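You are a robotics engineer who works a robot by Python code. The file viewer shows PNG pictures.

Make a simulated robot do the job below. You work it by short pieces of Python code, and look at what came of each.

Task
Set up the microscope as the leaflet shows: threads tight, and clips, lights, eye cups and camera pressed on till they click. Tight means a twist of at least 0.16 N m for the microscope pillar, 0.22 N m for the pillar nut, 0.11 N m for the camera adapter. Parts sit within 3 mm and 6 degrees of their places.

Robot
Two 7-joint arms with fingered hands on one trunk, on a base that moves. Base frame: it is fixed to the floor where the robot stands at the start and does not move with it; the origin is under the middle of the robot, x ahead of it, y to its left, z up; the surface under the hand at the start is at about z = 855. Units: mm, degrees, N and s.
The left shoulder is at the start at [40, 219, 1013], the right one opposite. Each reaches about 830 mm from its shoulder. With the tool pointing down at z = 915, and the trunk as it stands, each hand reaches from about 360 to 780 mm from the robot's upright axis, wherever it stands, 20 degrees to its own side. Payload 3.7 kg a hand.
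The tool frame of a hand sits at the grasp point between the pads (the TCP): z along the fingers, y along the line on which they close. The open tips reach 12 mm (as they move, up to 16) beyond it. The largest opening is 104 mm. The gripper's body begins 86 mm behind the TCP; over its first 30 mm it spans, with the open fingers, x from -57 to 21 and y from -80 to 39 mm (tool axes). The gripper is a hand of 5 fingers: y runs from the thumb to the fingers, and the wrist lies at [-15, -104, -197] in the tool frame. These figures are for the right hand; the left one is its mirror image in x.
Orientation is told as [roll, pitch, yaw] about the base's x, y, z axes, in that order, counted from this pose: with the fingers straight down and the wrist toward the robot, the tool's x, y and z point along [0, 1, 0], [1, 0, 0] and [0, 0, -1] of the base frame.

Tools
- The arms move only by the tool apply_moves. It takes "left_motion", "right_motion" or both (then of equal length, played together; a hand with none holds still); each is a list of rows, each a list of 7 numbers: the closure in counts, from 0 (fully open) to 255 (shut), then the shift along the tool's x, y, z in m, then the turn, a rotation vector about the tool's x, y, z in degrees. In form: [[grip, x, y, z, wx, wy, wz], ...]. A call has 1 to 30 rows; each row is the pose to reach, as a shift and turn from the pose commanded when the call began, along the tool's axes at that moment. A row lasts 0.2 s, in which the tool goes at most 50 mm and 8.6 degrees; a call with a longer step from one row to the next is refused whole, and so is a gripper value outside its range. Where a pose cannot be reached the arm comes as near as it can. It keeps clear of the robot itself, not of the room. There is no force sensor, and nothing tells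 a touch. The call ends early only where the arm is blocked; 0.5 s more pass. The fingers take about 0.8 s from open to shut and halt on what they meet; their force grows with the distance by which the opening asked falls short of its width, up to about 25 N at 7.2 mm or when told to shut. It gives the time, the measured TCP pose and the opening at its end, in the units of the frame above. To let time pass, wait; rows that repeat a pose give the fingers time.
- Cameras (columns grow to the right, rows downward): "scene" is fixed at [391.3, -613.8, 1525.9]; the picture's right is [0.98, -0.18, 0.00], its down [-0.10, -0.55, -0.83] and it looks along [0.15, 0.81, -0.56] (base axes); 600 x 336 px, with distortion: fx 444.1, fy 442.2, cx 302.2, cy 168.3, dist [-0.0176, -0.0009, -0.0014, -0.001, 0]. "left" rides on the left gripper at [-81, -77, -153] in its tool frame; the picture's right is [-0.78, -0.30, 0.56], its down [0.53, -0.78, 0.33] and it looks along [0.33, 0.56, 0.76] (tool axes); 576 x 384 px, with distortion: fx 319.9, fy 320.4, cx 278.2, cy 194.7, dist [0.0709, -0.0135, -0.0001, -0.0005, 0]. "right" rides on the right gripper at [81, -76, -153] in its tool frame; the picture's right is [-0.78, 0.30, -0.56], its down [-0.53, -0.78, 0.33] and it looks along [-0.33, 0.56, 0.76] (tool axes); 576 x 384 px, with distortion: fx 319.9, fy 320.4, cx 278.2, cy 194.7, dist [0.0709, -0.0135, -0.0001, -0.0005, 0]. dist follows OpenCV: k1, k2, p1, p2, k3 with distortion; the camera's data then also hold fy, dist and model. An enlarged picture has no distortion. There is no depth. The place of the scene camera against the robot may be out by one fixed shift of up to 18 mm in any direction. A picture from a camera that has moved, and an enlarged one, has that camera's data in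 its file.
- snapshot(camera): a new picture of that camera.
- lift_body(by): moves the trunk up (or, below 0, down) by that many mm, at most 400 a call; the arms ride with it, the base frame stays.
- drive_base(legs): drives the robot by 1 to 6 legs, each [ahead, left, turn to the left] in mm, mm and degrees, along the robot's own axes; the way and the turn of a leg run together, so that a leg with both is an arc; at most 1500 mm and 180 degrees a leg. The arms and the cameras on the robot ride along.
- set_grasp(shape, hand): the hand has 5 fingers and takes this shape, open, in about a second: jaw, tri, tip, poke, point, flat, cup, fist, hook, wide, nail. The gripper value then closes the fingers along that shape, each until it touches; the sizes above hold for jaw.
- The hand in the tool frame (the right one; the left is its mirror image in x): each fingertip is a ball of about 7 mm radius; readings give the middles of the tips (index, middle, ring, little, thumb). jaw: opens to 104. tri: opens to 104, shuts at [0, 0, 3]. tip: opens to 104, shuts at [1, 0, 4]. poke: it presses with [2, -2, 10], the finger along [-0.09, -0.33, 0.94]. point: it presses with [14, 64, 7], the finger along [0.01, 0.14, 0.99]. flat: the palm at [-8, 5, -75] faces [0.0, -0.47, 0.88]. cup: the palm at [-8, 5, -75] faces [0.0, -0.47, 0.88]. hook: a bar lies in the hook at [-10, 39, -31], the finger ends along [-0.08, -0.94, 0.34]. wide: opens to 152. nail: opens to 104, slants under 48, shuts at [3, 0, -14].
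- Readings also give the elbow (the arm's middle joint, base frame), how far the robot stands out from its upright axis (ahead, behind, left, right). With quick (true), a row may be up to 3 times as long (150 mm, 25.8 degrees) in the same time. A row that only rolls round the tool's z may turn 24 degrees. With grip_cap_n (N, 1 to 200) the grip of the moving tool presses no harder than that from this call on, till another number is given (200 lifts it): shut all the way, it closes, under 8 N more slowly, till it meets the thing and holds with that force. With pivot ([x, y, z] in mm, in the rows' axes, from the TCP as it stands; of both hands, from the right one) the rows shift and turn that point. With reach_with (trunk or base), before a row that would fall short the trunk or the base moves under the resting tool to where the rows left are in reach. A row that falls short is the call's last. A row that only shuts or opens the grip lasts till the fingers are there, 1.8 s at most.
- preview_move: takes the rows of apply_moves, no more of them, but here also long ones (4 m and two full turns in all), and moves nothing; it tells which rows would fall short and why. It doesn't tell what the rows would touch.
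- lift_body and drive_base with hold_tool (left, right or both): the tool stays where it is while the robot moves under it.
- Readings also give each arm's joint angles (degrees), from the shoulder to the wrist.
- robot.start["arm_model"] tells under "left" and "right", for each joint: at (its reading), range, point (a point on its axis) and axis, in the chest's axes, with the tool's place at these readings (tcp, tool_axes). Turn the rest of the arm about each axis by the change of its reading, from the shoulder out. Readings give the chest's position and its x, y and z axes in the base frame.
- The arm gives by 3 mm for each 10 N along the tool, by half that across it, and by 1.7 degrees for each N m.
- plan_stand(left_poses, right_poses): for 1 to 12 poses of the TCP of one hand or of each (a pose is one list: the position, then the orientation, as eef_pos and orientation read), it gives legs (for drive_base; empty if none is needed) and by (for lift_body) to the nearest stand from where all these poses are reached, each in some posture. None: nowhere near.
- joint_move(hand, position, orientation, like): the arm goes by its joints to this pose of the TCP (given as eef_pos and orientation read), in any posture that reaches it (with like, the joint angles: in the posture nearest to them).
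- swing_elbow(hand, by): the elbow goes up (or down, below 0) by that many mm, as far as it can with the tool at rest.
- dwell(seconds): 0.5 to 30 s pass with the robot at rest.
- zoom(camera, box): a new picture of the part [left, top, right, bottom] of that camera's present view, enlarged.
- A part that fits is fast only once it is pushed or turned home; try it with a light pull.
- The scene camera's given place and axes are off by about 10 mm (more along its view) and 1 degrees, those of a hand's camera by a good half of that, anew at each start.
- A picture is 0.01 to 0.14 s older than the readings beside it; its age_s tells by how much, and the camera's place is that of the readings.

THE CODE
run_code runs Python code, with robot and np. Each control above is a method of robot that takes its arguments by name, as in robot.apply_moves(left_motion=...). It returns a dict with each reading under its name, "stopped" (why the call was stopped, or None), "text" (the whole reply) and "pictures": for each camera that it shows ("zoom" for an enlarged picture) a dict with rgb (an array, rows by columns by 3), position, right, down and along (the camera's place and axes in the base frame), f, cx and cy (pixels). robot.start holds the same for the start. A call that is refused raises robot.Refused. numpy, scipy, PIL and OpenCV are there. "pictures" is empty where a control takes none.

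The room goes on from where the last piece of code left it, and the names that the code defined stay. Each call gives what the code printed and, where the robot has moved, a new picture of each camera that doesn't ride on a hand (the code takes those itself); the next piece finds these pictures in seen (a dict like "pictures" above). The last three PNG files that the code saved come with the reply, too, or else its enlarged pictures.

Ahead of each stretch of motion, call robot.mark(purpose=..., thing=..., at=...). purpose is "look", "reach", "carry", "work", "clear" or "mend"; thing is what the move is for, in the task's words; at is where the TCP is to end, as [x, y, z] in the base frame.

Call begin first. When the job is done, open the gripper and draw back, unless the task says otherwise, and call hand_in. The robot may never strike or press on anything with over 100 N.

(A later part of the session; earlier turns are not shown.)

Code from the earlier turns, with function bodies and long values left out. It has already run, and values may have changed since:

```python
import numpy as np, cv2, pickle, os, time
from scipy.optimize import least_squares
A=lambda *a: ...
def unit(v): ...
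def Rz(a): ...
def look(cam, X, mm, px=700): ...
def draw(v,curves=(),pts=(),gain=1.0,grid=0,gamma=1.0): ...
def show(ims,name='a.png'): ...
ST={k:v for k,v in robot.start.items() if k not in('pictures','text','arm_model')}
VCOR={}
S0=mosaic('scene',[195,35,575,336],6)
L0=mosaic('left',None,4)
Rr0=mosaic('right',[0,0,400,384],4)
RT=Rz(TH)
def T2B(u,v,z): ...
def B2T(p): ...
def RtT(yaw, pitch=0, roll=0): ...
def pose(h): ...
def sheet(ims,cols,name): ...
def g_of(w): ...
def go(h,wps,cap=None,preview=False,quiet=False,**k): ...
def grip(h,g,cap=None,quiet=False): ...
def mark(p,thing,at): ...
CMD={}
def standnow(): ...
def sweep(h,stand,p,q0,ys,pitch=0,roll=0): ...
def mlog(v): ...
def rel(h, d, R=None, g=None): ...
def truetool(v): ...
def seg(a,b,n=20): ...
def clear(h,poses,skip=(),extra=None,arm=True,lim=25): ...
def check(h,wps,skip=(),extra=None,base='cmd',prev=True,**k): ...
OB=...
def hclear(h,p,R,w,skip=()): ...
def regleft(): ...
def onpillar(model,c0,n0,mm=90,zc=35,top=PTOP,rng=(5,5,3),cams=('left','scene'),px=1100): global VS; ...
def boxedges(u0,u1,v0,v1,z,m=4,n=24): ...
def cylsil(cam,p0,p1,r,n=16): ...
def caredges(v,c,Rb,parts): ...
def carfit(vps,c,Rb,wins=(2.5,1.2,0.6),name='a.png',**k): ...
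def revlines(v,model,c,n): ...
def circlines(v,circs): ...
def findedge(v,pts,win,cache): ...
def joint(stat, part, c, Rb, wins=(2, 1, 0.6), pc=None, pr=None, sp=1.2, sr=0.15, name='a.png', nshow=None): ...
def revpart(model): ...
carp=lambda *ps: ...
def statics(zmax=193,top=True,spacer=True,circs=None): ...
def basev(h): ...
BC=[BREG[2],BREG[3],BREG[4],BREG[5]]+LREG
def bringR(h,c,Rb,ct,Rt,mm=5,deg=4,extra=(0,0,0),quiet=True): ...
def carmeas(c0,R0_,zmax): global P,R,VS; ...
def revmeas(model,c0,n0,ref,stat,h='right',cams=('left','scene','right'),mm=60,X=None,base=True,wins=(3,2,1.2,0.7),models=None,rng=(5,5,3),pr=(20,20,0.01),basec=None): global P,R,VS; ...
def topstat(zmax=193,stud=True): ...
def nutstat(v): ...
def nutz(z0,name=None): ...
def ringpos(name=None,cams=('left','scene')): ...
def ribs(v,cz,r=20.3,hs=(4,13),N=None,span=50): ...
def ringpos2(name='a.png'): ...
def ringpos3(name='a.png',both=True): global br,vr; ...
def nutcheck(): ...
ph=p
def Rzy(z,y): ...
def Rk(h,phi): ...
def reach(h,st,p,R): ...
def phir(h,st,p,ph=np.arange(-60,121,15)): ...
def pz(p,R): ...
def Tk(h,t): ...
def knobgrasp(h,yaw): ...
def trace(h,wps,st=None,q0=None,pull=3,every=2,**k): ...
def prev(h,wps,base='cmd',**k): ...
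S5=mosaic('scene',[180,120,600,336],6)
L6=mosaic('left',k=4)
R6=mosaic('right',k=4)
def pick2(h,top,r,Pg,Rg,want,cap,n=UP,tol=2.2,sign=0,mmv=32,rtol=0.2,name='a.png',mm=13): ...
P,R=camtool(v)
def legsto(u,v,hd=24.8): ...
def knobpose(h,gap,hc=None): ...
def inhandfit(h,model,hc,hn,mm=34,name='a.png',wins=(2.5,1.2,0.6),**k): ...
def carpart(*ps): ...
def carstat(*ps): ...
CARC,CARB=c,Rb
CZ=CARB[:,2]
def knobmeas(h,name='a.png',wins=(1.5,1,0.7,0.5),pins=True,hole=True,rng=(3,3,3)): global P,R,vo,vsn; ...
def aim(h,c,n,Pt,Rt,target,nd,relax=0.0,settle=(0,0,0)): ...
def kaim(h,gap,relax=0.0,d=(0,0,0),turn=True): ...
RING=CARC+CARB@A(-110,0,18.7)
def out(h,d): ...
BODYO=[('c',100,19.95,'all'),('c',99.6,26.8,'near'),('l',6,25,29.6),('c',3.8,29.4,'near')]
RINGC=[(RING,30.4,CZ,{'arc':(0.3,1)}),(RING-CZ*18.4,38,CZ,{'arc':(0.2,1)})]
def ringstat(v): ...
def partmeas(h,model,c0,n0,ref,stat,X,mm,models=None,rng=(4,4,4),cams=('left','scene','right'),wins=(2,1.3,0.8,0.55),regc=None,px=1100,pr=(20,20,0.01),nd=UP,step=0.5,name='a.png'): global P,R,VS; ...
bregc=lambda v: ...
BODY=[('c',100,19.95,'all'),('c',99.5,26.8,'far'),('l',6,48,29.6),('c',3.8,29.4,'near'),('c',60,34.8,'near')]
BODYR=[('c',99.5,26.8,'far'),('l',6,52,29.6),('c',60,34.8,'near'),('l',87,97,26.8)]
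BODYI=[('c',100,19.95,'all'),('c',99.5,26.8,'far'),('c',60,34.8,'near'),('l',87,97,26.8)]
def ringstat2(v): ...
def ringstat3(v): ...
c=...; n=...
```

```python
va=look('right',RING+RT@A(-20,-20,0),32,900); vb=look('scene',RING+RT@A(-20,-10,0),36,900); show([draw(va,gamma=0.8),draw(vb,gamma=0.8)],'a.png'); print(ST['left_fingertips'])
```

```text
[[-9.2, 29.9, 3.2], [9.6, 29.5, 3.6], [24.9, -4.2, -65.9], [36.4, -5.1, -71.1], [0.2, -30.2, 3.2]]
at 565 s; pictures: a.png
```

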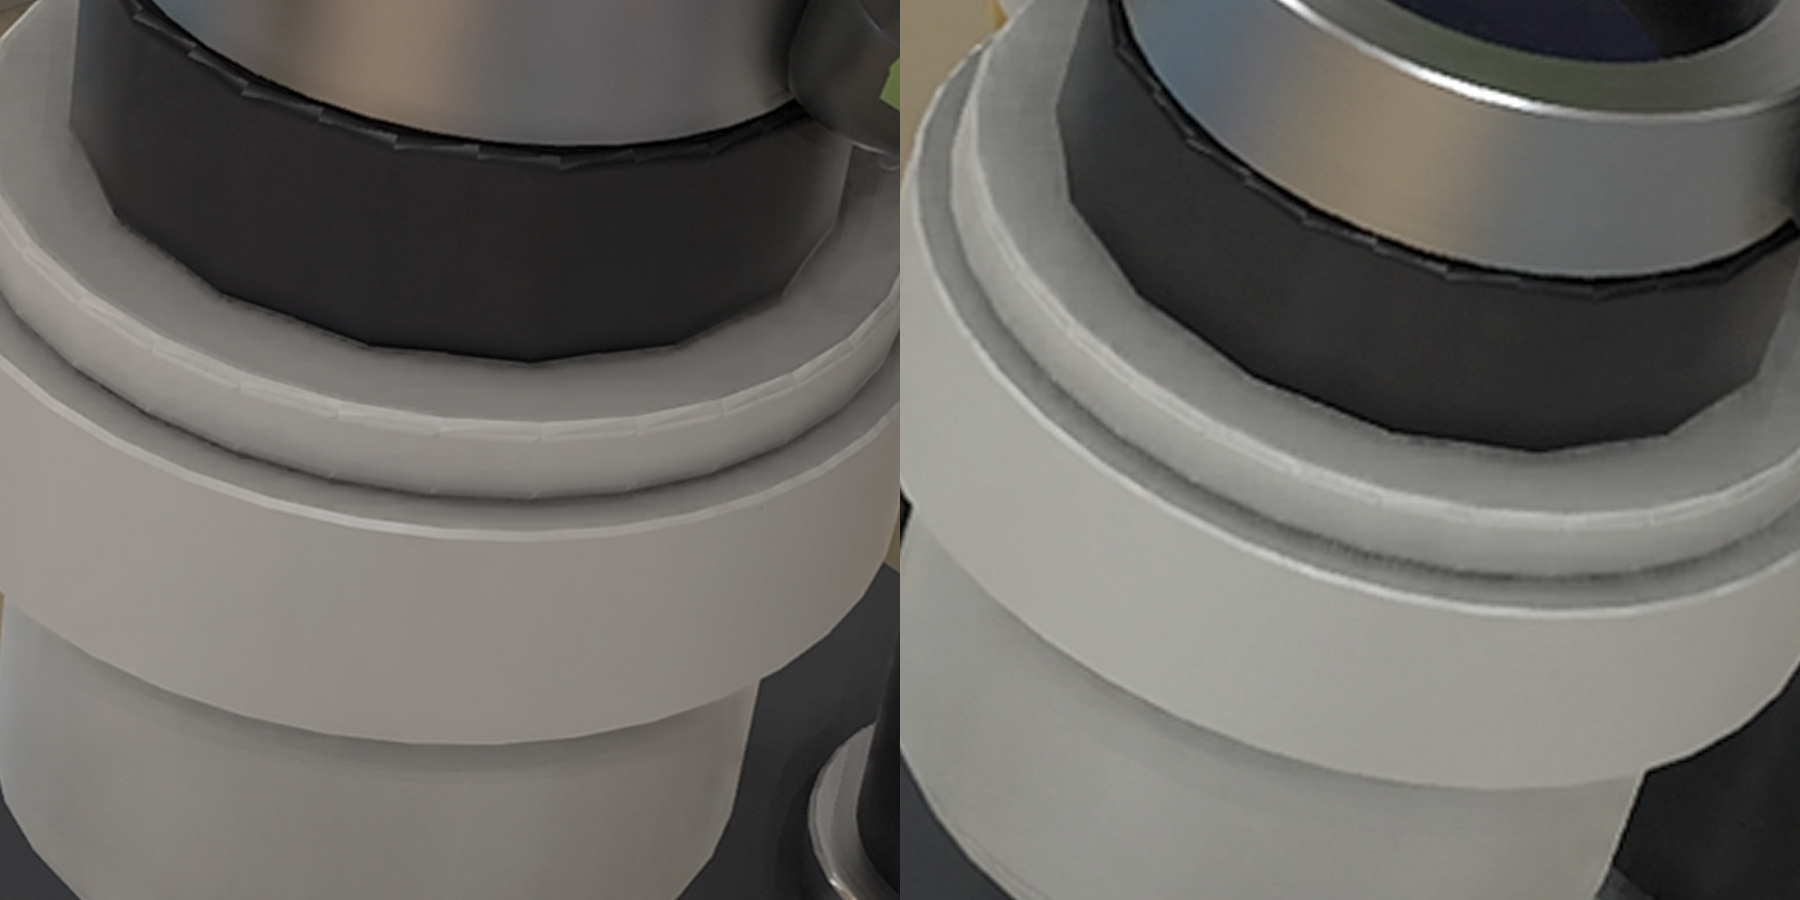

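```python
st=standnow(); print(st)
for h in('left','right'):
    print(h,'at head'); sweep(h,st,(535,-15,893),ST[h+'_joint angles'],list(range(30,151,20)))
    print(h,'at ring'); sweep(h,st,(671,-442,1090),ST[h+'_joint angles'],list(range(-30,-131,-20)))
print('left other way'); sweep('left',st,(535,-15,893),ST['left_joint angles'],list(range(-30,-181,-25)))
print('right at ring'); sweep('right',st,(671,-442,1090),ST['right_joint angles'],list(range(30,151,20)))
```

```text
(np.float64(114.71868220195518), np.float64(-292.93211492399877), 24.8, 1203.0)
left at head
   30 ok  [ 54.  63. -74. 128.  31. -90.  94.] elb [ 290.  199. 1111.]
   50 ok  [  53.   55.  -70.  124.   32. -107.  109.] elb [ 318.  173. 1086.]
   70 ok  [  67.   50.  -85.  118.   45. -113.  134.] elb [ 358.  155. 1117.]
   90 ok  [  78.   45.  -97.  110.   62. -113.  155.] elb [ 388.  136. 1150.]
   110 NO  [  81.   42. -100.  101.   75. -113.  170.] elb [ 402.  122. 1161.]
   130 NO  [  82.   39.  -99.   85.   86. -113.  170.] elb [ 410.  112. 1162.]
   150 NO  [ 104.   25. -145.   73.  129.  -91.  170.] elb [ 443.   48. 1260.]
left at ring
   -30 ok  [ 93.  -4. -78.  65.  65. -73.  40.] elb [ 469. -115. 1226.]
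   -50 ok  [ 90.  -3. -72.  62.  73. -70.  14.] elb [ 471. -109. 1209.]
   -70 ok  [ 88.  -6. -66.  51.  83. -72. -16.] elb [ 469. -123. 1202.]
   -90 ok  [ 90. -14. -57.  31.  88. -82. -48.] elb [ 459. -167. 1213.]
   -110 NO  [ 96. -21. -46.   4.  85. -91. -79.] elb [ 442. -201. 1250.]
   -130 NO  [  96.  -21.  -47.    4.   86. -100.  -94.] elb [ 442. -201. 1250.]
right at head
   30 NO  [ 72. -21. -94.  67.  41. -68.  68.] elb [ 430. -381. 1117.]
   50 ok  [ 64. -19. -82.  66.  40. -63.  36.] elb [ 421. -392. 1079.]
   70 ok  [ 64. -18. -79.  62.  56. -57.   7.] elb [ 424. -398. 1080.]
   90 ok  [ 65. -21. -74.  51.  72. -59. -27.] elb [ 420. -383. 1087.]
   110 NO  [ 71. -21. -81.  42.  95. -60. -54.] elb [ 429. -381. 1113.]
   130 NO  [ 71. -21. -80.  39. 100. -67. -74.] elb [ 430. -381. 1116.]
   150 NO  [ 72. -21. -78.  38. 100. -74. -90.] elb [ 432. -381. 1120.]
right at ring
   -30 ok  [ 99.  31. -87.  95.  62. -98.  90.] elb [ 433. -658. 1252.]
   -50 ok  [ 105.   24.  -97.   88.   70. -103.  109.] elb [ 442. -624. 1282.]
   -70 ok  [ 107.   17. -102.   77.   78. -109.  123.] elb [ 450. -587. 1295.]
   -90 ok  [ 109.   10. -109.   64.   89. -113.  136.] elb [ 454. -550. 1304.]
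   -110 ok  [ 112.    2. -124.   49.  109. -113.  145.] elb [ 452. -504. 1316.]
   -130 NO  [ 113.   -5. -145.   37.  134. -113.  153.] elb [ 449. -470. 1316.]
left other way
   -30 ok  [ 52.  77. -70. 120.  63. -43.  19.] elb [ 229.  231. 1151.]
   -55 ok  [ 38.  73. -51. 110.  90. -51. -28.] elb [ 234.  224. 1122.]
   -80 ok  [ 38.  64. -43.  99. 100. -70. -59.] elb [ 261.  204. 1089.]
   -105 ok  [ 49.  58. -52.  89. 106. -85. -82.] elb [ 302.  185. 1090.]
   -130 ok  [  60.   52.  -66.   81.  108.  -97. -103.] elb [ 342.  165. 1105.]
   -155 ok  [  69.   47.  -78.   77.  107. -106. -122.] elb [ 374.  143. 1123.]
   -180 ok  [  76.   42.  -88.   78.  104. -110. -141.] elb [ 396.  125. 1141.]
right at ring
   30 ok  [ 85.  42. -68.  95.  75. -74.  21.] elb [ 401. -713. 1193.]
   50 ok  [ 82.  41. -62.  88.  87. -75.  -6.] elb [ 405. -706. 1181.]
   70 ok  [ 81.  37. -59.  77.  97. -82. -31.] elb [ 418. -688. 1176.]
   90 ok  [ 83.  31. -58.  64. 104. -92. -55.] elb [ 436. -659. 1183.]
   110 ok  [  86.   23.  -60.   49.  106. -104.  -77.] elb [ 454. -619. 1199.]
   130 ok  [  95.   14.  -80.   29.  119. -113. -104.] elb [ 466. -568. 1238.]
   150 NO  [ 106.    6. -135.   25.  162. -113. -133.] elb [ 463. -529. 1281.]
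at 565 s; pictures: none, as the robot has not moved
```

```python
HP=dict(tx=52.6,tz=48.0,ty=31.0,sx=-6.2,dz=32.5,dr=15.0,sz=45.1,px=9.0,ta=45.)
def tubeax(s,p=None):
    p=p or HP; a=np.radians(p['ta']); return A(p['tx'],s*p['ty'],p['tz']),A(np.sin(a),0,np.cos(a))
def headlines(v,c,Rb,parts,p=None):
    p=p or HP; out=[]; cam=Rb.T@(v.pose()[0]-c); W=lambda X:c+Rb@X; back=lambda L:[(x-c)@Rb for x in L]
    for s,k in((1,'L'),(-1,'R')):
        m,n=tubeax(s,p); face=(cam-m)@n/np.linalg.norm(cam-m)
        if 'tube' in parts or 'tube'+k in parts:
            md=[('l',-19,-1.5,15.0),('c',-21,15.0,'near')]+([('c',0,11.8,'all'),('c',-0.3,15,'far')] if face>0.25 else [('c',-0.3,15,'near')] if face<0 else [('c',-0.3,15,'far')])
            out+=back(revlines(v,md,W(m),Rb@n))
    if 'disc' in parts: out+=back(revlines(v,[('c',p['dz'],p['dr'],'all')],W(A(p['sx'],0,0)),Rb[:,2]))
    if 'stud' in parts: out+=back(revlines(v,[('l',p['dz']+4,p['sz']-2,6.0),('c',p['sz']-0.3,5.3,'far')],W(A(p['sx'],0,0)),Rb[:,2]))
    if 'spig' in parts: out+=back(revlines(v,[('l',-14,-3,19.6),('c',-15.5,19.4,'near')],W(A(p['px'],0,0)),Rb[:,2]))
    if 'box' in parts:
        h=A(26,46,15); r=2.0; o=A(0,0,15)
        for ax in range(3):
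            i,j=[k for k in range(3) if k!=ax]
            for si in(-1,1):
                for sj in(-1,1):
                    e=o.copy(); e[i]+=si*(h[i]-r); e[j]+=sj*(h[j]-r); d=cam-e
                    if (d[i]*si>0)==(d[j]*sj>0): continue
                    nn=np.zeros(3); nn[i]=abs(d[j])*si; nn[j]=abs(d[i])*sj; nn=unit(nn); a=np.zeros(3); a[ax]=h[ax]-4
                    out.append(seg(e+r*nn-a,e+r*nn+a,int(h[ax]*0.8)))
    return out
headp=lambda *ps:(lambda v,c,Rb:headlines(v,c,Rb,ps))
HC=T2B(527.5,-18.9,872.5); HB=RT@Rz(23.3)
hv=[v.around(HC+HB@A(10,0,20),78,900) for v in(L6,R6,S5,L0,Rr0,S0)]
sheet([cv2.resize(draw(v,[HC+np.vstack(headlines(v,HC,HB,('tube','disc','stud','box')))@HB.T],gamma=0.8),(660,660),interpolation=cv2.INTER_AREA) for v in hv],3,'a.png')
```

```text
at 565 s; pictures: a.png
```

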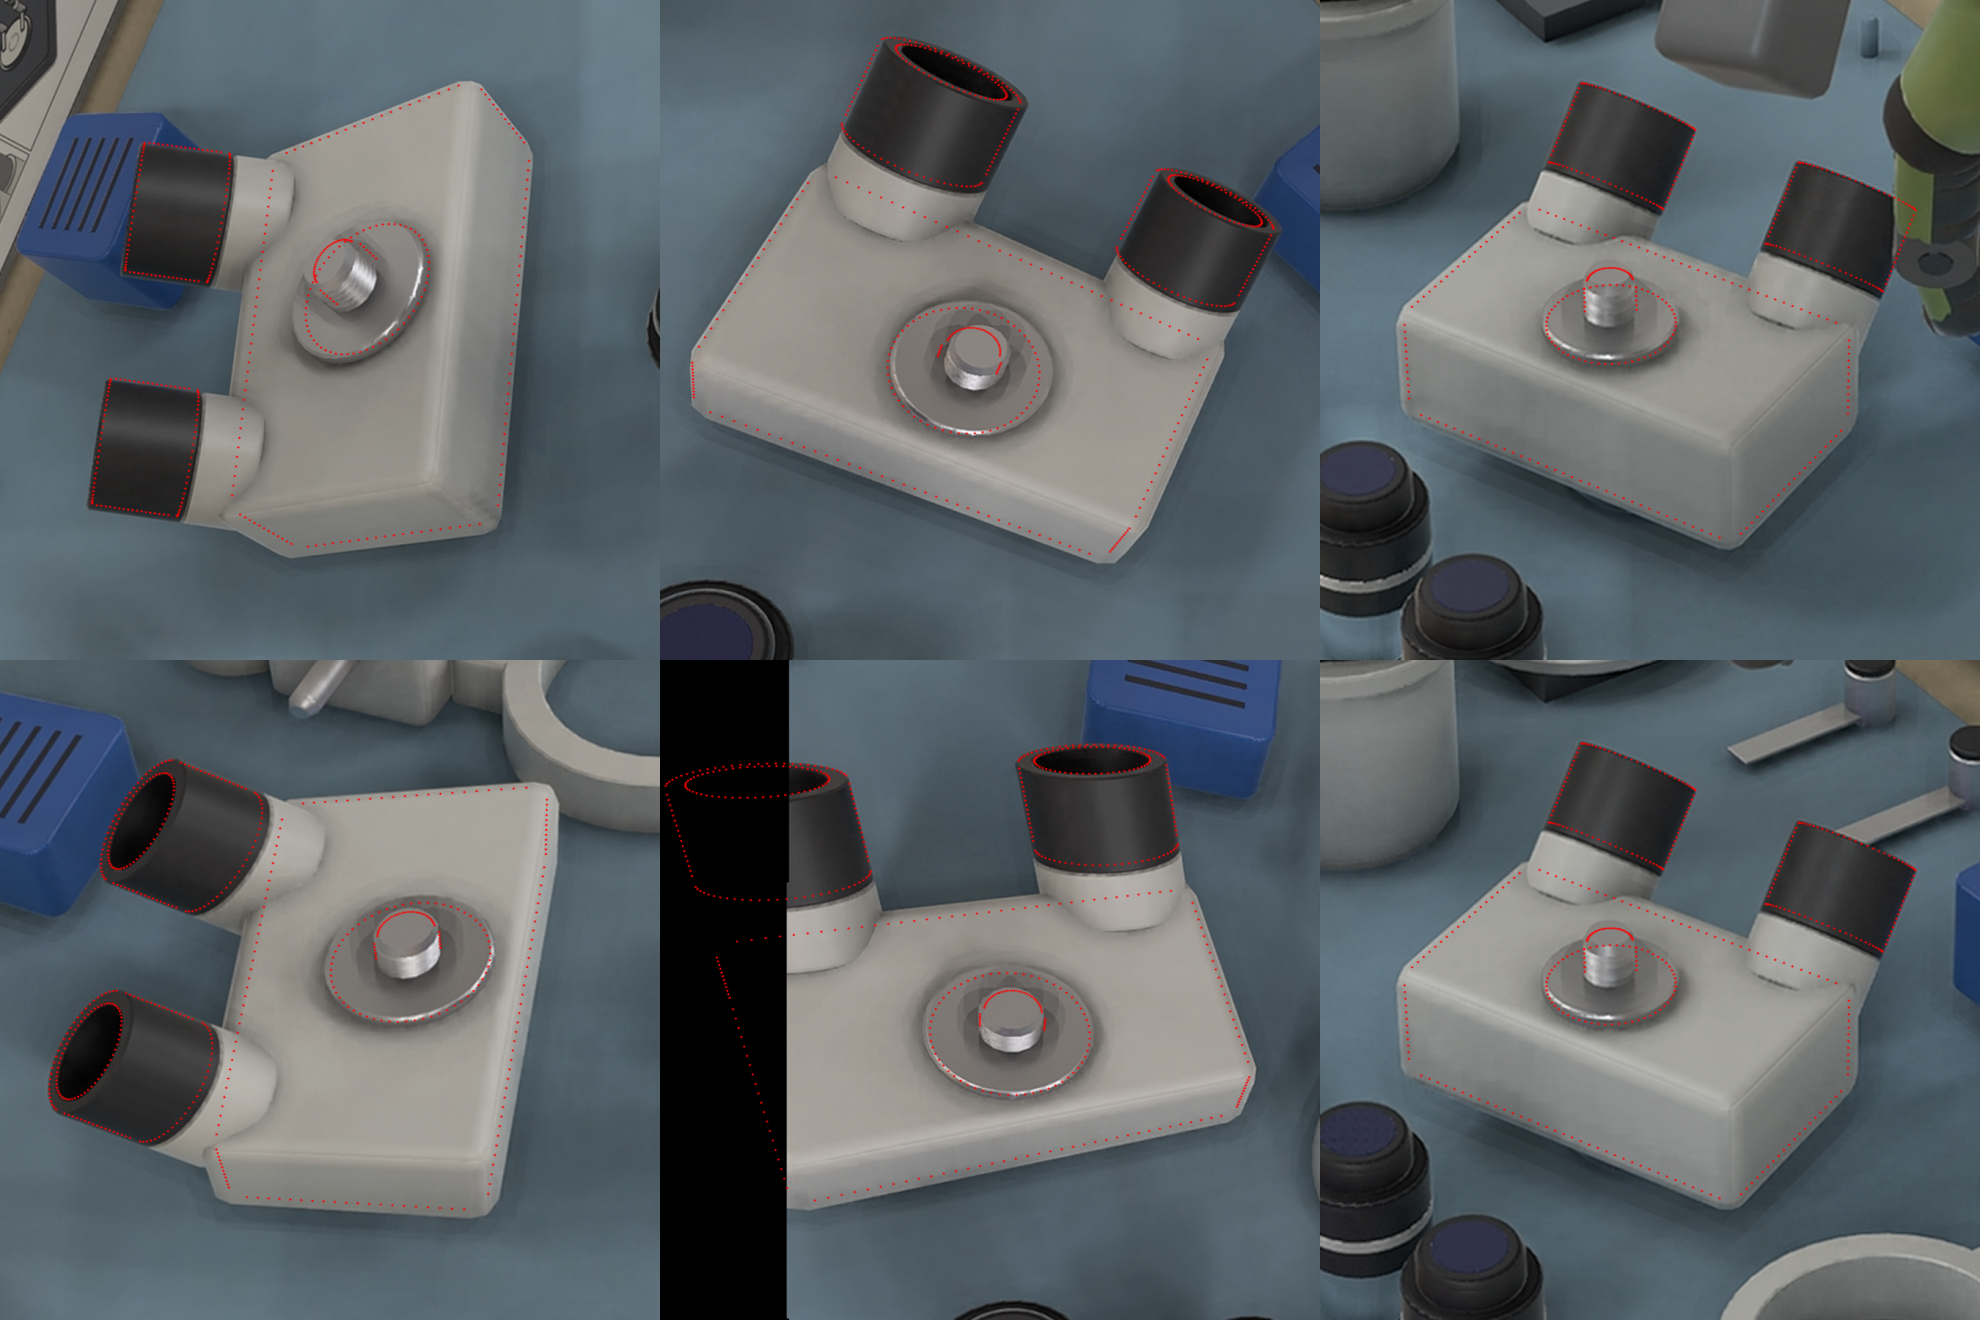

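```python
HP=dict(tx=52.6,tz=49.0,ty=31.0,tr=15.0,tl=22.0,ti=11.8,sx=-6.2,dz=34.0,dr=16.0,sz=46.3,px=9.0,ta=45.,hx=28.,hy=48.,hz=32.,br=2.5)
def headlines(v,c,Rb,parts,p=None):
    p=p or HP; out=[]; cam=Rb.T@(v.pose()[0]-c); W=lambda X:c+Rb@X; back=lambda L:[(x-c)@Rb for x in L]
    for s,k in((1,'L'),(-1,'R')):
        m,n=tubeax(s,p); m0,n0=tubeax(s,HP); face=(cam-m0)@n0/np.linalg.norm(cam-m0)
        if 'tube' in parts or 'tube'+k in parts:
            md=[('l',-19,-1.5,p['tr']),('c',-p['tl'],p['tr'],'near')]+([('c',0,p['ti'],'all'),('c',-0.3,p['tr'],'far')] if face>0.25 else [('c',-0.3,p['tr'],'near')] if face<0 else [('c',-0.3,p['tr'],'far')])
            out+=back(revlines(v,md,W(m),Rb@n))
    if 'disc' in parts: out+=back(revlines(v,[('c',p['dz']-0.5,p['dr'],'far'),('c',p['hz']+0.2,p['dr'],'near')],W(A(p['sx'],0,0)),Rb[:,2]))
    if 'stud' in parts: out+=back(revlines(v,[('l',38,44,6.0),('c',p['sz']-0.3,5.6,'far')],W(A(p['sx'],0,0)),Rb[:,2]))
    if 'spig' in parts: out+=back(revlines(v,[('l',-13,-3,p.get('pr',19.6)),('c',p.get('pz',-15.5),p.get('pr',19.6)-0.2,'near')],W(A(p['px'],0,0)),Rb[:,2]))
    if 'box' in parts:
        h=A(p['hx'],p['hy'],p['hz']/2); r=p['br']; o=A(0,0,h[2]); h0=A(28,48,16)
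        for ax in range(3):
            i,j=[k for k in range(3) if k!=ax]
            for si in(-1,1):
                for sj in(-1,1):
                    e=o.copy(); e[i]+=si*(h[i]-r); e[j]+=sj*(h[j]-r); e0=A(0,0,16); e0[i]+=si*(h0[i]-2); e0[j]+=sj*(h0[j]-2); d=cam-e0
                    if (d[i]*si>0)==(d[j]*sj>0): continue
                    nn=np.zeros(3); nn[i]=abs(d[j])*si; nn[j]=abs(d[i])*sj; nn=unit(nn); a=np.zeros(3); a[ax]=h0[ax]-4
                    if ax==1 and si>0 and sj>0: a[ax]=13
                    out.append(seg(e+r*nn-a,e+r*nn+a,max(8,int(a[ax]*0.8))))
    return out
def parfit(vs,f,p0,sig,freeviews=(),wins=(2.5,1.5,0.8,0.6)):
    # f(view,p)->world polylines ; sig: prior of each free parameter
    p=dict(p0); ks=list(sig); cache={}; keys=[v.key for v in freeviews]
    for k in keys: VCOR.setdefault(k,np.zeros(6))
    for win in wins:
        E=[[findedge(v,pl,win,cache) for pl in f(v,p)] for v in vs]; npri=len(ks)+6*len(keys)
        def res(x):
            q={**p,**dict(zip(ks,x))}
            for i,k in enumerate(keys): VCOR[k]=x[len(ks)+6*i:len(ks)+6*i+6]
            out=[]
            for v,Ev in zip(vs,E):
                for pl,(e,nn,ok,sc) in zip(f(v,q),Ev): out.append((((v.proj(pl)-e)*nn).sum(1)/sc)[ok])
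            return np.concatenate(out+[[(q[k]-p0[k])*0.4/sig[k] for k in ks],x[len(ks):]/np.tile([2.]*3+[.15]*3,len(keys))*0.4])
        def loss(z):
            r=np.array([np.log1p(z),1/(1+z),-1/(1+z)**2]); r[0,-npri:]=z[-npri:]; r[1,-npri:]=1; r[2,-npri:]=0; return r
        o=least_squares(res,np.concatenate([[p[k] for k in ks]]+[VCOR[k] for k in keys]),loss=loss,f_scale=max(0.12,win/6),max_nfev=12); res(o.x); p.update(dict(zip(ks,o.x)))
    print({k:round(float(p[k]),2) for k in ks},'good %d/%d'%((np.abs(o.fun[:-npri])<0.25).sum(),len(o.fun)-npri),[VCOR[k].round(2).tolist() for k in keys]); return p
def fh(v,p):
    c=T2B(p['u'],p['v'],p['z']); Rb=RT@Rz(p['yaw']); return [c+pl@Rb.T for pl in headlines(v,c,Rb,('tube','disc','stud','box'),p)]
t0=time.time()
ph=parfit(hv,fh,{**HP,'u':527.5,'v':-18.9,'z':871.3,'yaw':23.3},dict(u=3,v=3,z=3,yaw=3,tx=3,tz=3,ty=2,tr=1,tl=2,ti=1,sx=2,dz=2,dr=1,sz=2,hx=2,hy=2,hz=2,br=1),freeviews=hv[:2]); print(time.time()-t0)
sheet([cv2.resize(draw(v,[np.vstack(fh(v,ph))],gamma=0.8),(660,660),interpolation=cv2.INTER_AREA) for v in hv],3,'a.png')
```

```text
Traceback (most recent call last):
  File "code256", line 44, in <module>
    ph=parfit(hv,fh,{**HP,'u':527.5,'v':-18.9,'z':871.3,'yaw':23.3},dict(u=3,v=3,z=3,yaw=3,tx=3,tz=3,ty=2,tr=1,tl=2,ti=1,sx=2,dz=2,dr=1,sz=2,hx=2,hy=2,hz=2,br=1),freeviews=hv[:2]); print(time.time()-t0)
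  File "code256", line 39, in parfit
    o=least_squares(res,np.concatenate([[p[k] for k in ks]]+[VCOR[k] for k in keys]),loss=loss,f_scale=max(0.12,win/6),max_nfev=12); res(o.x); p.update(dict(zip(ks,o.x)))
  File "code256", line 35, in res
    for pl,(e,nn,ok,sc) in zip(f(v,q),Ev): out.append((((v.proj(pl)-e)*nn).sum(1)/sc)[ok])
                                                         ~~~~~~~~~~^~
ValueError: operands could not be broadcast together with shapes (30,2) (60,2)
at 565 s; pictures: none, as the robot has not moved
```

```python
def headlines(v,c,Rb,parts,p=None,cam0=None):
    p=p or HP; out=[]; cam=Rb.T@(v.pose()[0]-c) if cam0 is None else cam0; W=lambda X:c+Rb@X; back=lambda L:[(x-c)@Rb for x in L]
    for s,k in((1,'L'),(-1,'R')):
        m,n=tubeax(s,p); m0,n0=tubeax(s,HP); face=(cam-m0)@n0/np.linalg.norm(cam-m0)
        if 'tube' in parts or 'tube'+k in parts:
            md=[('l',-19,-1.5,p['tr']),('c',-p['tl'],p['tr'],'near')]+([('c',0,p['ti'],'all'),('c',-0.3,p['tr'],'far')] if face>0.25 else [('c',-0.3,p['tr'],'near')] if face<0 else [('c',-0.3,p['tr'],'far')])
            out+=back(revlines(v,md,W(m),Rb@n))
    if 'disc' in parts: out+=back(revlines(v,[('c',p['dz']-0.5,p['dr'],'far'),('c',p['hz']+0.2,p['dr'],'near')],W(A(p['sx'],0,0)),Rb[:,2]))
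    if 'stud' in parts: out+=back(revlines(v,[('l',38,44,6.0),('c',p['sz']-0.3,5.6,'far')],W(A(p['sx'],0,0)),Rb[:,2]))
    if 'spig' in parts: out+=back(revlines(v,[('l',-13,-3,p.get('pr',19.6)),('c',p.get('pz',-15.5),p.get('pr',19.6)-0.2,'near')],W(A(p['px'],0,0)),Rb[:,2]))
    if 'box' in parts:
        h=A(p['hx'],p['hy'],p['hz']/2); r=p['br']; o=A(0,0,h[2]); h0=A(28,48,16)
        for ax in range(3):
            i,j=[k for k in range(3) if k!=ax]
            for si in(-1,1):
                for sj in(-1,1):
                    e=o.copy(); e[i]+=si*(h[i]-r); e[j]+=sj*(h[j]-r); e0=A(0,0,16); e0[i]+=si*(h0[i]-2); e0[j]+=sj*(h0[j]-2); d=cam-e0
                    if (d[i]*si>0)==(d[j]*sj>0): continue
                    nn=np.zeros(3); nn[i]=abs(d[j])*si; nn[j]=abs(d[i])*sj; nn=unit(nn); a=np.zeros(3); a[ax]=h0[ax]-4
                    if ax==1 and si>0 and sj>0: a[ax]=13
                    out.append(seg(e+r*nn-a,e+r*nn+a,max(8,int(a[ax]*0.8))))
    return out
def fh(v,p):
    c=T2B(p['u'],p['v'],p['z']); Rb=RT@Rz(p['yaw']); return [c+pl@Rb.T for pl in headlines(v,c,Rb,('tube','disc','stud','box'),p,HB.T@(v.p0-HC))]
t0=time.time()
ph=parfit(hv,fh,{**HP,'u':527.5,'v':-18.9,'z':871.3,'yaw':23.3},dict(u=3,v=3,z=3,yaw=3,tx=3,tz=3,ty=2,tr=1,tl=2,ti=1,sx=2,dz=2,dr=1,sz=2,hx=2,hy=2,hz=2,br=1),freeviews=hv[:2]); print(time.time()-t0)
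sheet([cv2.resize(draw(v,[np.vstack(fh(v,ph))],gamma=0.8),(660,660),interpolation=cv2.INTER_AREA) for v in hv],3,'a.png')
```

```text
{'u': 528.0, 'v': -18.47, 'z': 870.21, 'yaw': 23.32, 'tx': 52.01, 'tz': 50.33, 'ty': 30.98, 'tr': 15.26, 'tl': 23.11, 'ti': 12.09, 'sx': -6.85, 'dz': 38.52, 'dr': 15.07, 'sz': 48.82, 'hx': 28.81, 'hy': 47.71, 'hz': 33.46, 'br': 4.0} good 1384/1822 [[8.21, 0.6, -0.0, 0.01, 0.24, 0.12], [-7.6, 2.31, -8.03, -0.06, -0.4, -0.12]]
71.2890522480011
at 565 s; pictures: a.png
```

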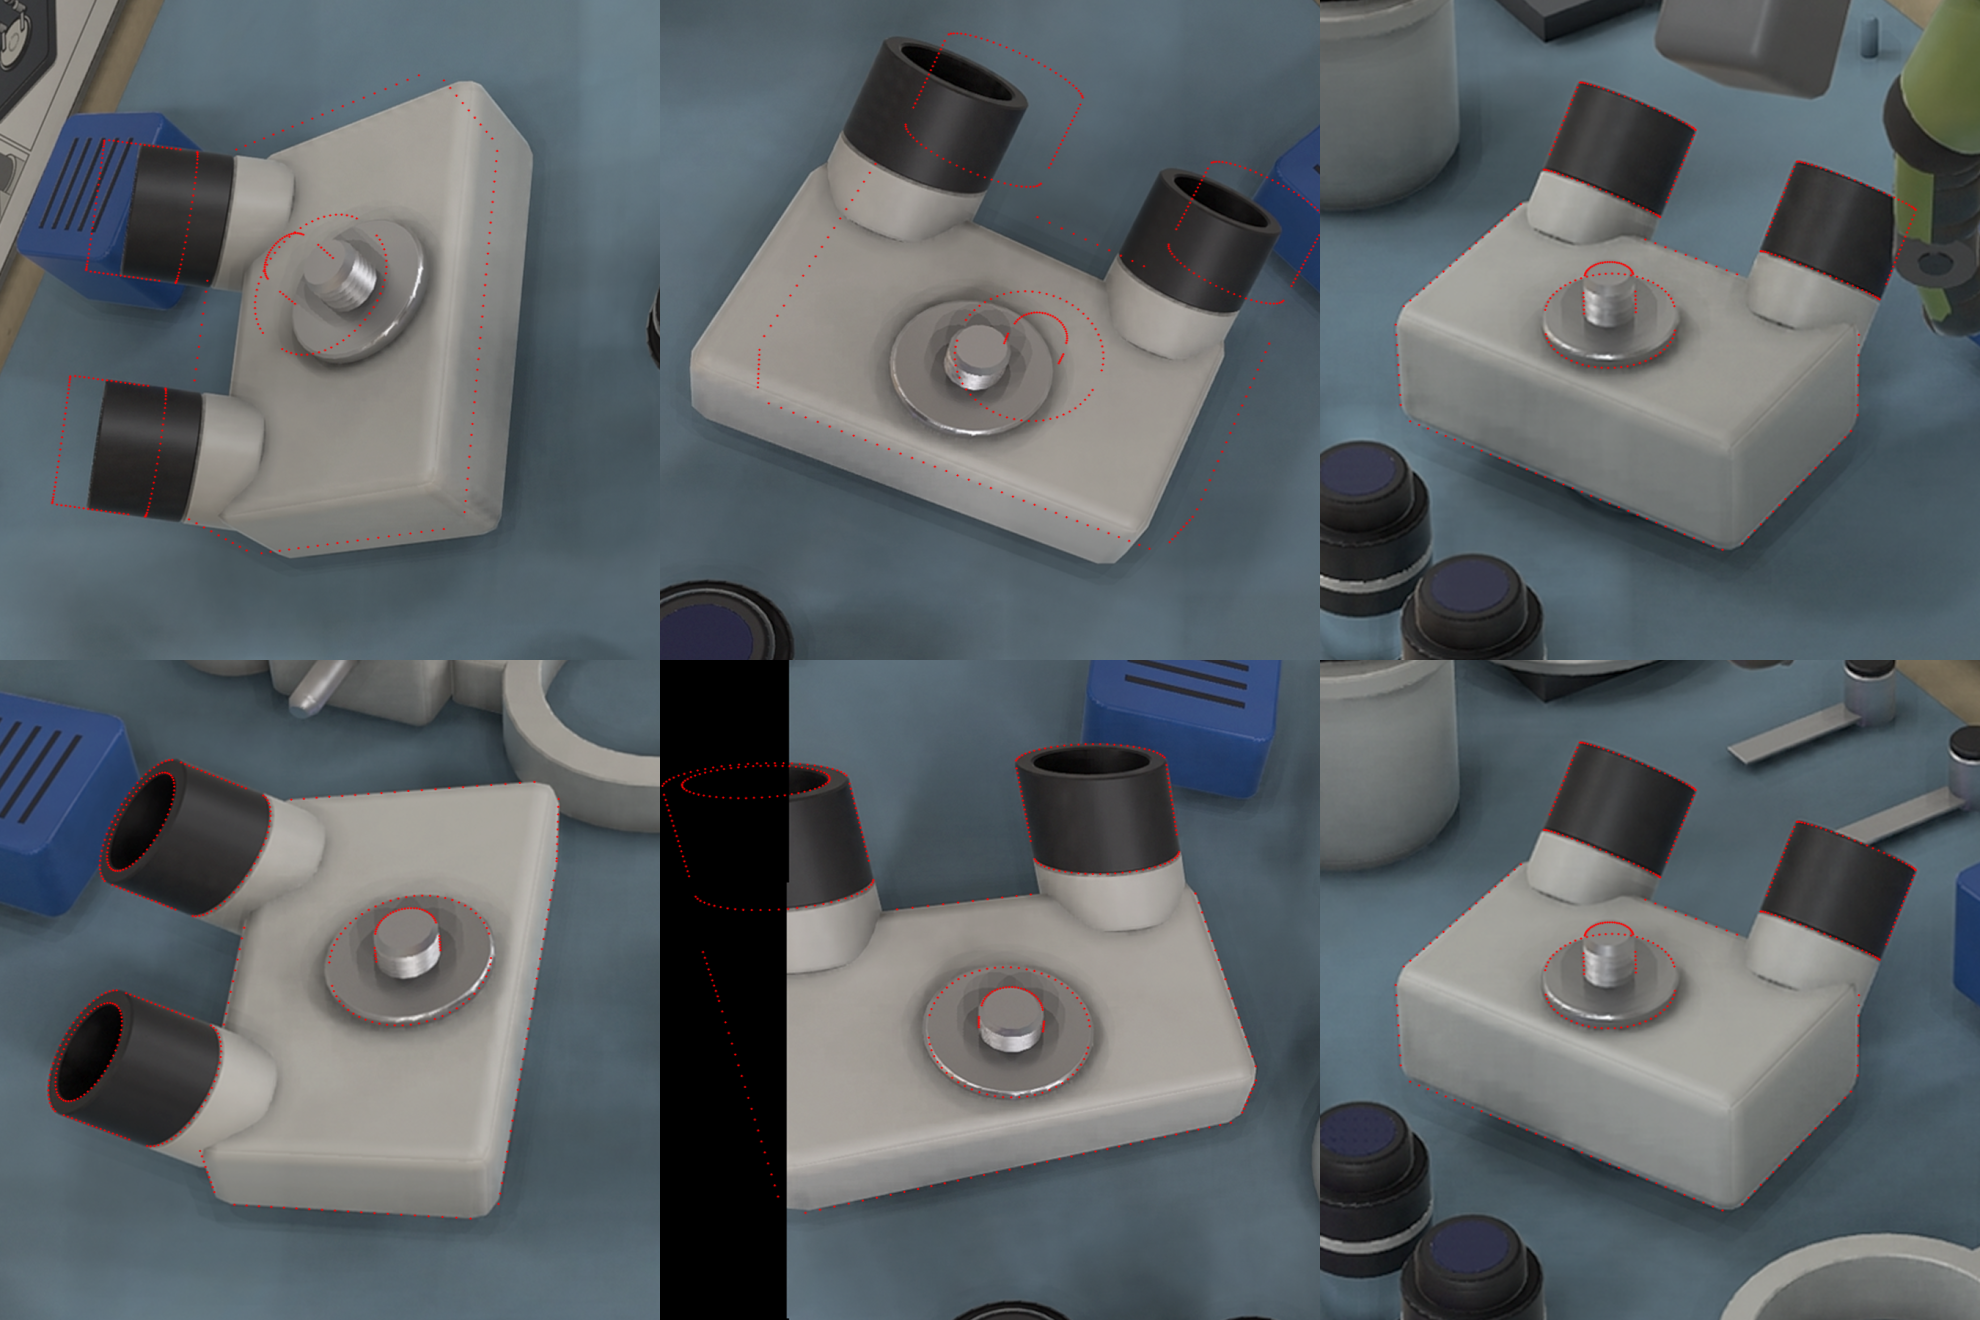

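```python
for v in hv[:2]: VCOR[v.key]=np.zeros(6)
p1={**ph,'dz':36.5,'dr':16,'sz':47.5,'br':3}
ph=parfit(hv[:5],fh,p1,dict(u=3,v=3,z=3,yaw=3,tx=3,tz=3,sx=2,dz=1,sz=2,hx=2,hy=2,hz=2,br=1),freeviews=hv[:2],wins=(2,1,0.6))
sheet([cv2.resize(draw(v,[np.vstack(fh(v,ph))],gamma=0.8),(660,660),interpolation=cv2.INTER_AREA) for v in hv[:3]],3,'a.png')
HP.update({k:ph[k] for k in HP}); HC=T2B(ph['u'],ph['v'],ph['z']); HB=RT@Rz(ph['yaw'])
RH=RtT(ph['yaw']-180); PH=HC+HB@A(0,0,HP['hz']-9.5); print(B2T(PH))
clear('left',[(PH,RH,g_of(74))],skip=('head0','head1','head2','headn','headf'),lim=40)
SOCK=RING+CZ*41.3
RHt=RtT(0); PHt=SOCK+RT@A(9,0,HP['hz']-9.5)
OB['objb']=(671.2,-442,27,949,1050)
clear('left',[(PHt,RHt,g_of(74))],lim=40)
w0=[(CMD['left'][0]+A(0,0,75),None,g_of(66)),(T2B(600,-250,1110),RtT(-90),g_of(74)),(PH+A(0,0,120),RH,g_of(74)),(PH+A(0,0,48),RH,g_of(74))]
print(prev('left',w0+[(PH,RH)]))
w1=[(PH+A(0,0,130),RH),(T2B(580,-200,1120),RtT(-80)),(PHt+A(0,0,40)+RT@A(-20,40,0),RHt),(PHt,RHt)]
print(prev('left',w0+[(PH,RH)]+w1))
```

```text
{'u': 528.05, 'v': -18.38, 'z': 870.27, 'yaw': 23.27, 'tx': 51.94, 'tz': 50.26, 'sx': -6.94, 'dz': 37.25, 'sz': 48.66, 'hx': 28.98, 'hy': 48.0, 'hz': 33.83, 'br': 5.2} good 1623/1941 [[0.8, -0.4, -0.21, 0.01, 0.06, -0.05], [-1.59, -0.51, 0.71, -0.08, -0.09, 0.03]]
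[528.05 -18.38 894.6 ]
 clearance left 1 rows: [('headtubeR', (3.5, 0, 1)), ('headtubeL', (3.6, 0, 1)), ('ey1', (9.8, 0, 5)), ('headS', (18.2, 0, 13)), ('ey2', (24.2, 0, 10)), ('table', (27.6, 0, 0))]
 clearance left 1 rows: [('objb', (13.6, 0, 0)), ('nutN', (15.1, 0, 10)), ('spS', (22.2, 0, 9)), ('carB', (25.7, 0, 4)), ('pillar', (28.4, 0, 9)), ('knobL', (31.4, 0, 8)), ('knobR', (31.4, 0, 4)), ('pillarS', (31.6, 0, 10)), ('carS', (36.1, 0, 4))]
19 every row is in reach
43 every row is in reach
at 565 s; pictures: scene, a.png
```

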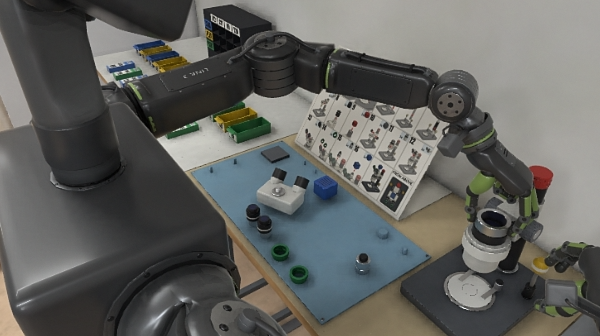

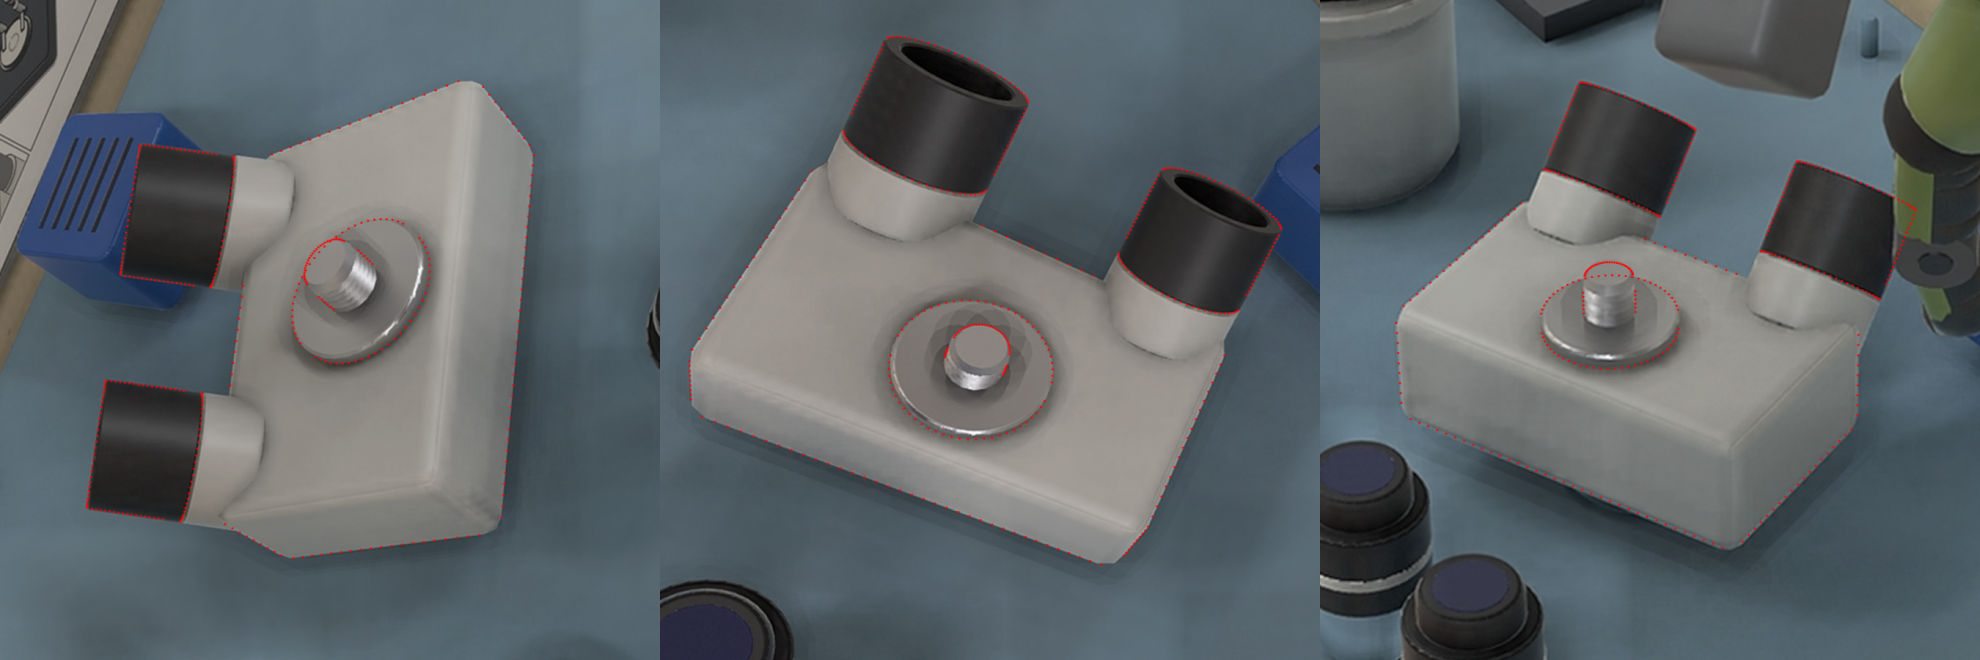

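```python
mark('clear','objective body',CMD['left'][0]+A(0,0,75))
grip('left',g_of(64),quiet=True)
w0=[(CMD['left'][0]+A(0,0,75),None,g_of(66)),(T2B(600,-250,1110),RtT(-90),g_of(73)),(PH+A(0,0,125),RH,g_of(73)),(PH+A(0,0,55),RH,g_of(73))]
check('left',w0,prev=False)
mark('reach','head',PH)
go('left',w0,base='cmd')
vl=look('left',HC+HB@A(10,0,25),85,1000); vs=look('scene',HC+HB@A(10,0,25),85,900); mlog(vl)
VCOR.pop(vl.key,None)
c,Rb=joint([(vl,lambda v:[HC+p@HB.T for p in headlines(v,HC,HB,('tube','disc','box'))])],[(vs,headp('tube','box'))],HC,HB,wins=(2.5,1.5,0.7),pc=(.1,.1,.1),pr=(.1,.1,.1),sp=2.5,name=None)
P,R=truetool(vl); print('true tool from grasp',HB.T@(P-PH),'read',HB.T@(pose('left')[0]-PH))
show([draw(v,[HC+np.vstack(headlines(v,HC,HB,('tube','disc','box')))@HB.T],gamma=0.8) for v in(vl,vs)],'a.png')
vs2=look('scene',RING+A(0,0,10),80,700); vr2=look('right',RING+A(0,0,10),80,700); show([vs2,vr2],'b.png')
```

```text
clearance left 41 rows: [('objb', (4.4, 0, 8)), ('headtubeR', (10.7, 40, 0)), ('headtubeL', (10.7, 40, 0)), ('knobR', (21.0, 0, 8)), ('carB', (21.9, 0, 8))]
left T [526.46 -15.91 949.2 ] [   0.1     0.1  -156.75] w 73.2 q [  85.   50.  -92.   82.  119. -104. -121.] elb [ 368.  152. 1181.] t 571.3
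   off from aim (table axes) [-1.6   2.47 -0.4 ] [-0.05 -0.13 -0.02]
   lS 268/403 sP 206/270 [('left', [-0.63, -0.04, -0.83, 0.18, -0.05, -0.01])]
true tool from grasp [-0.72  2.39 54.53] read [-0.49  2.9  54.6 ]
at 571 s; pictures: scene, a.png, b.png
```

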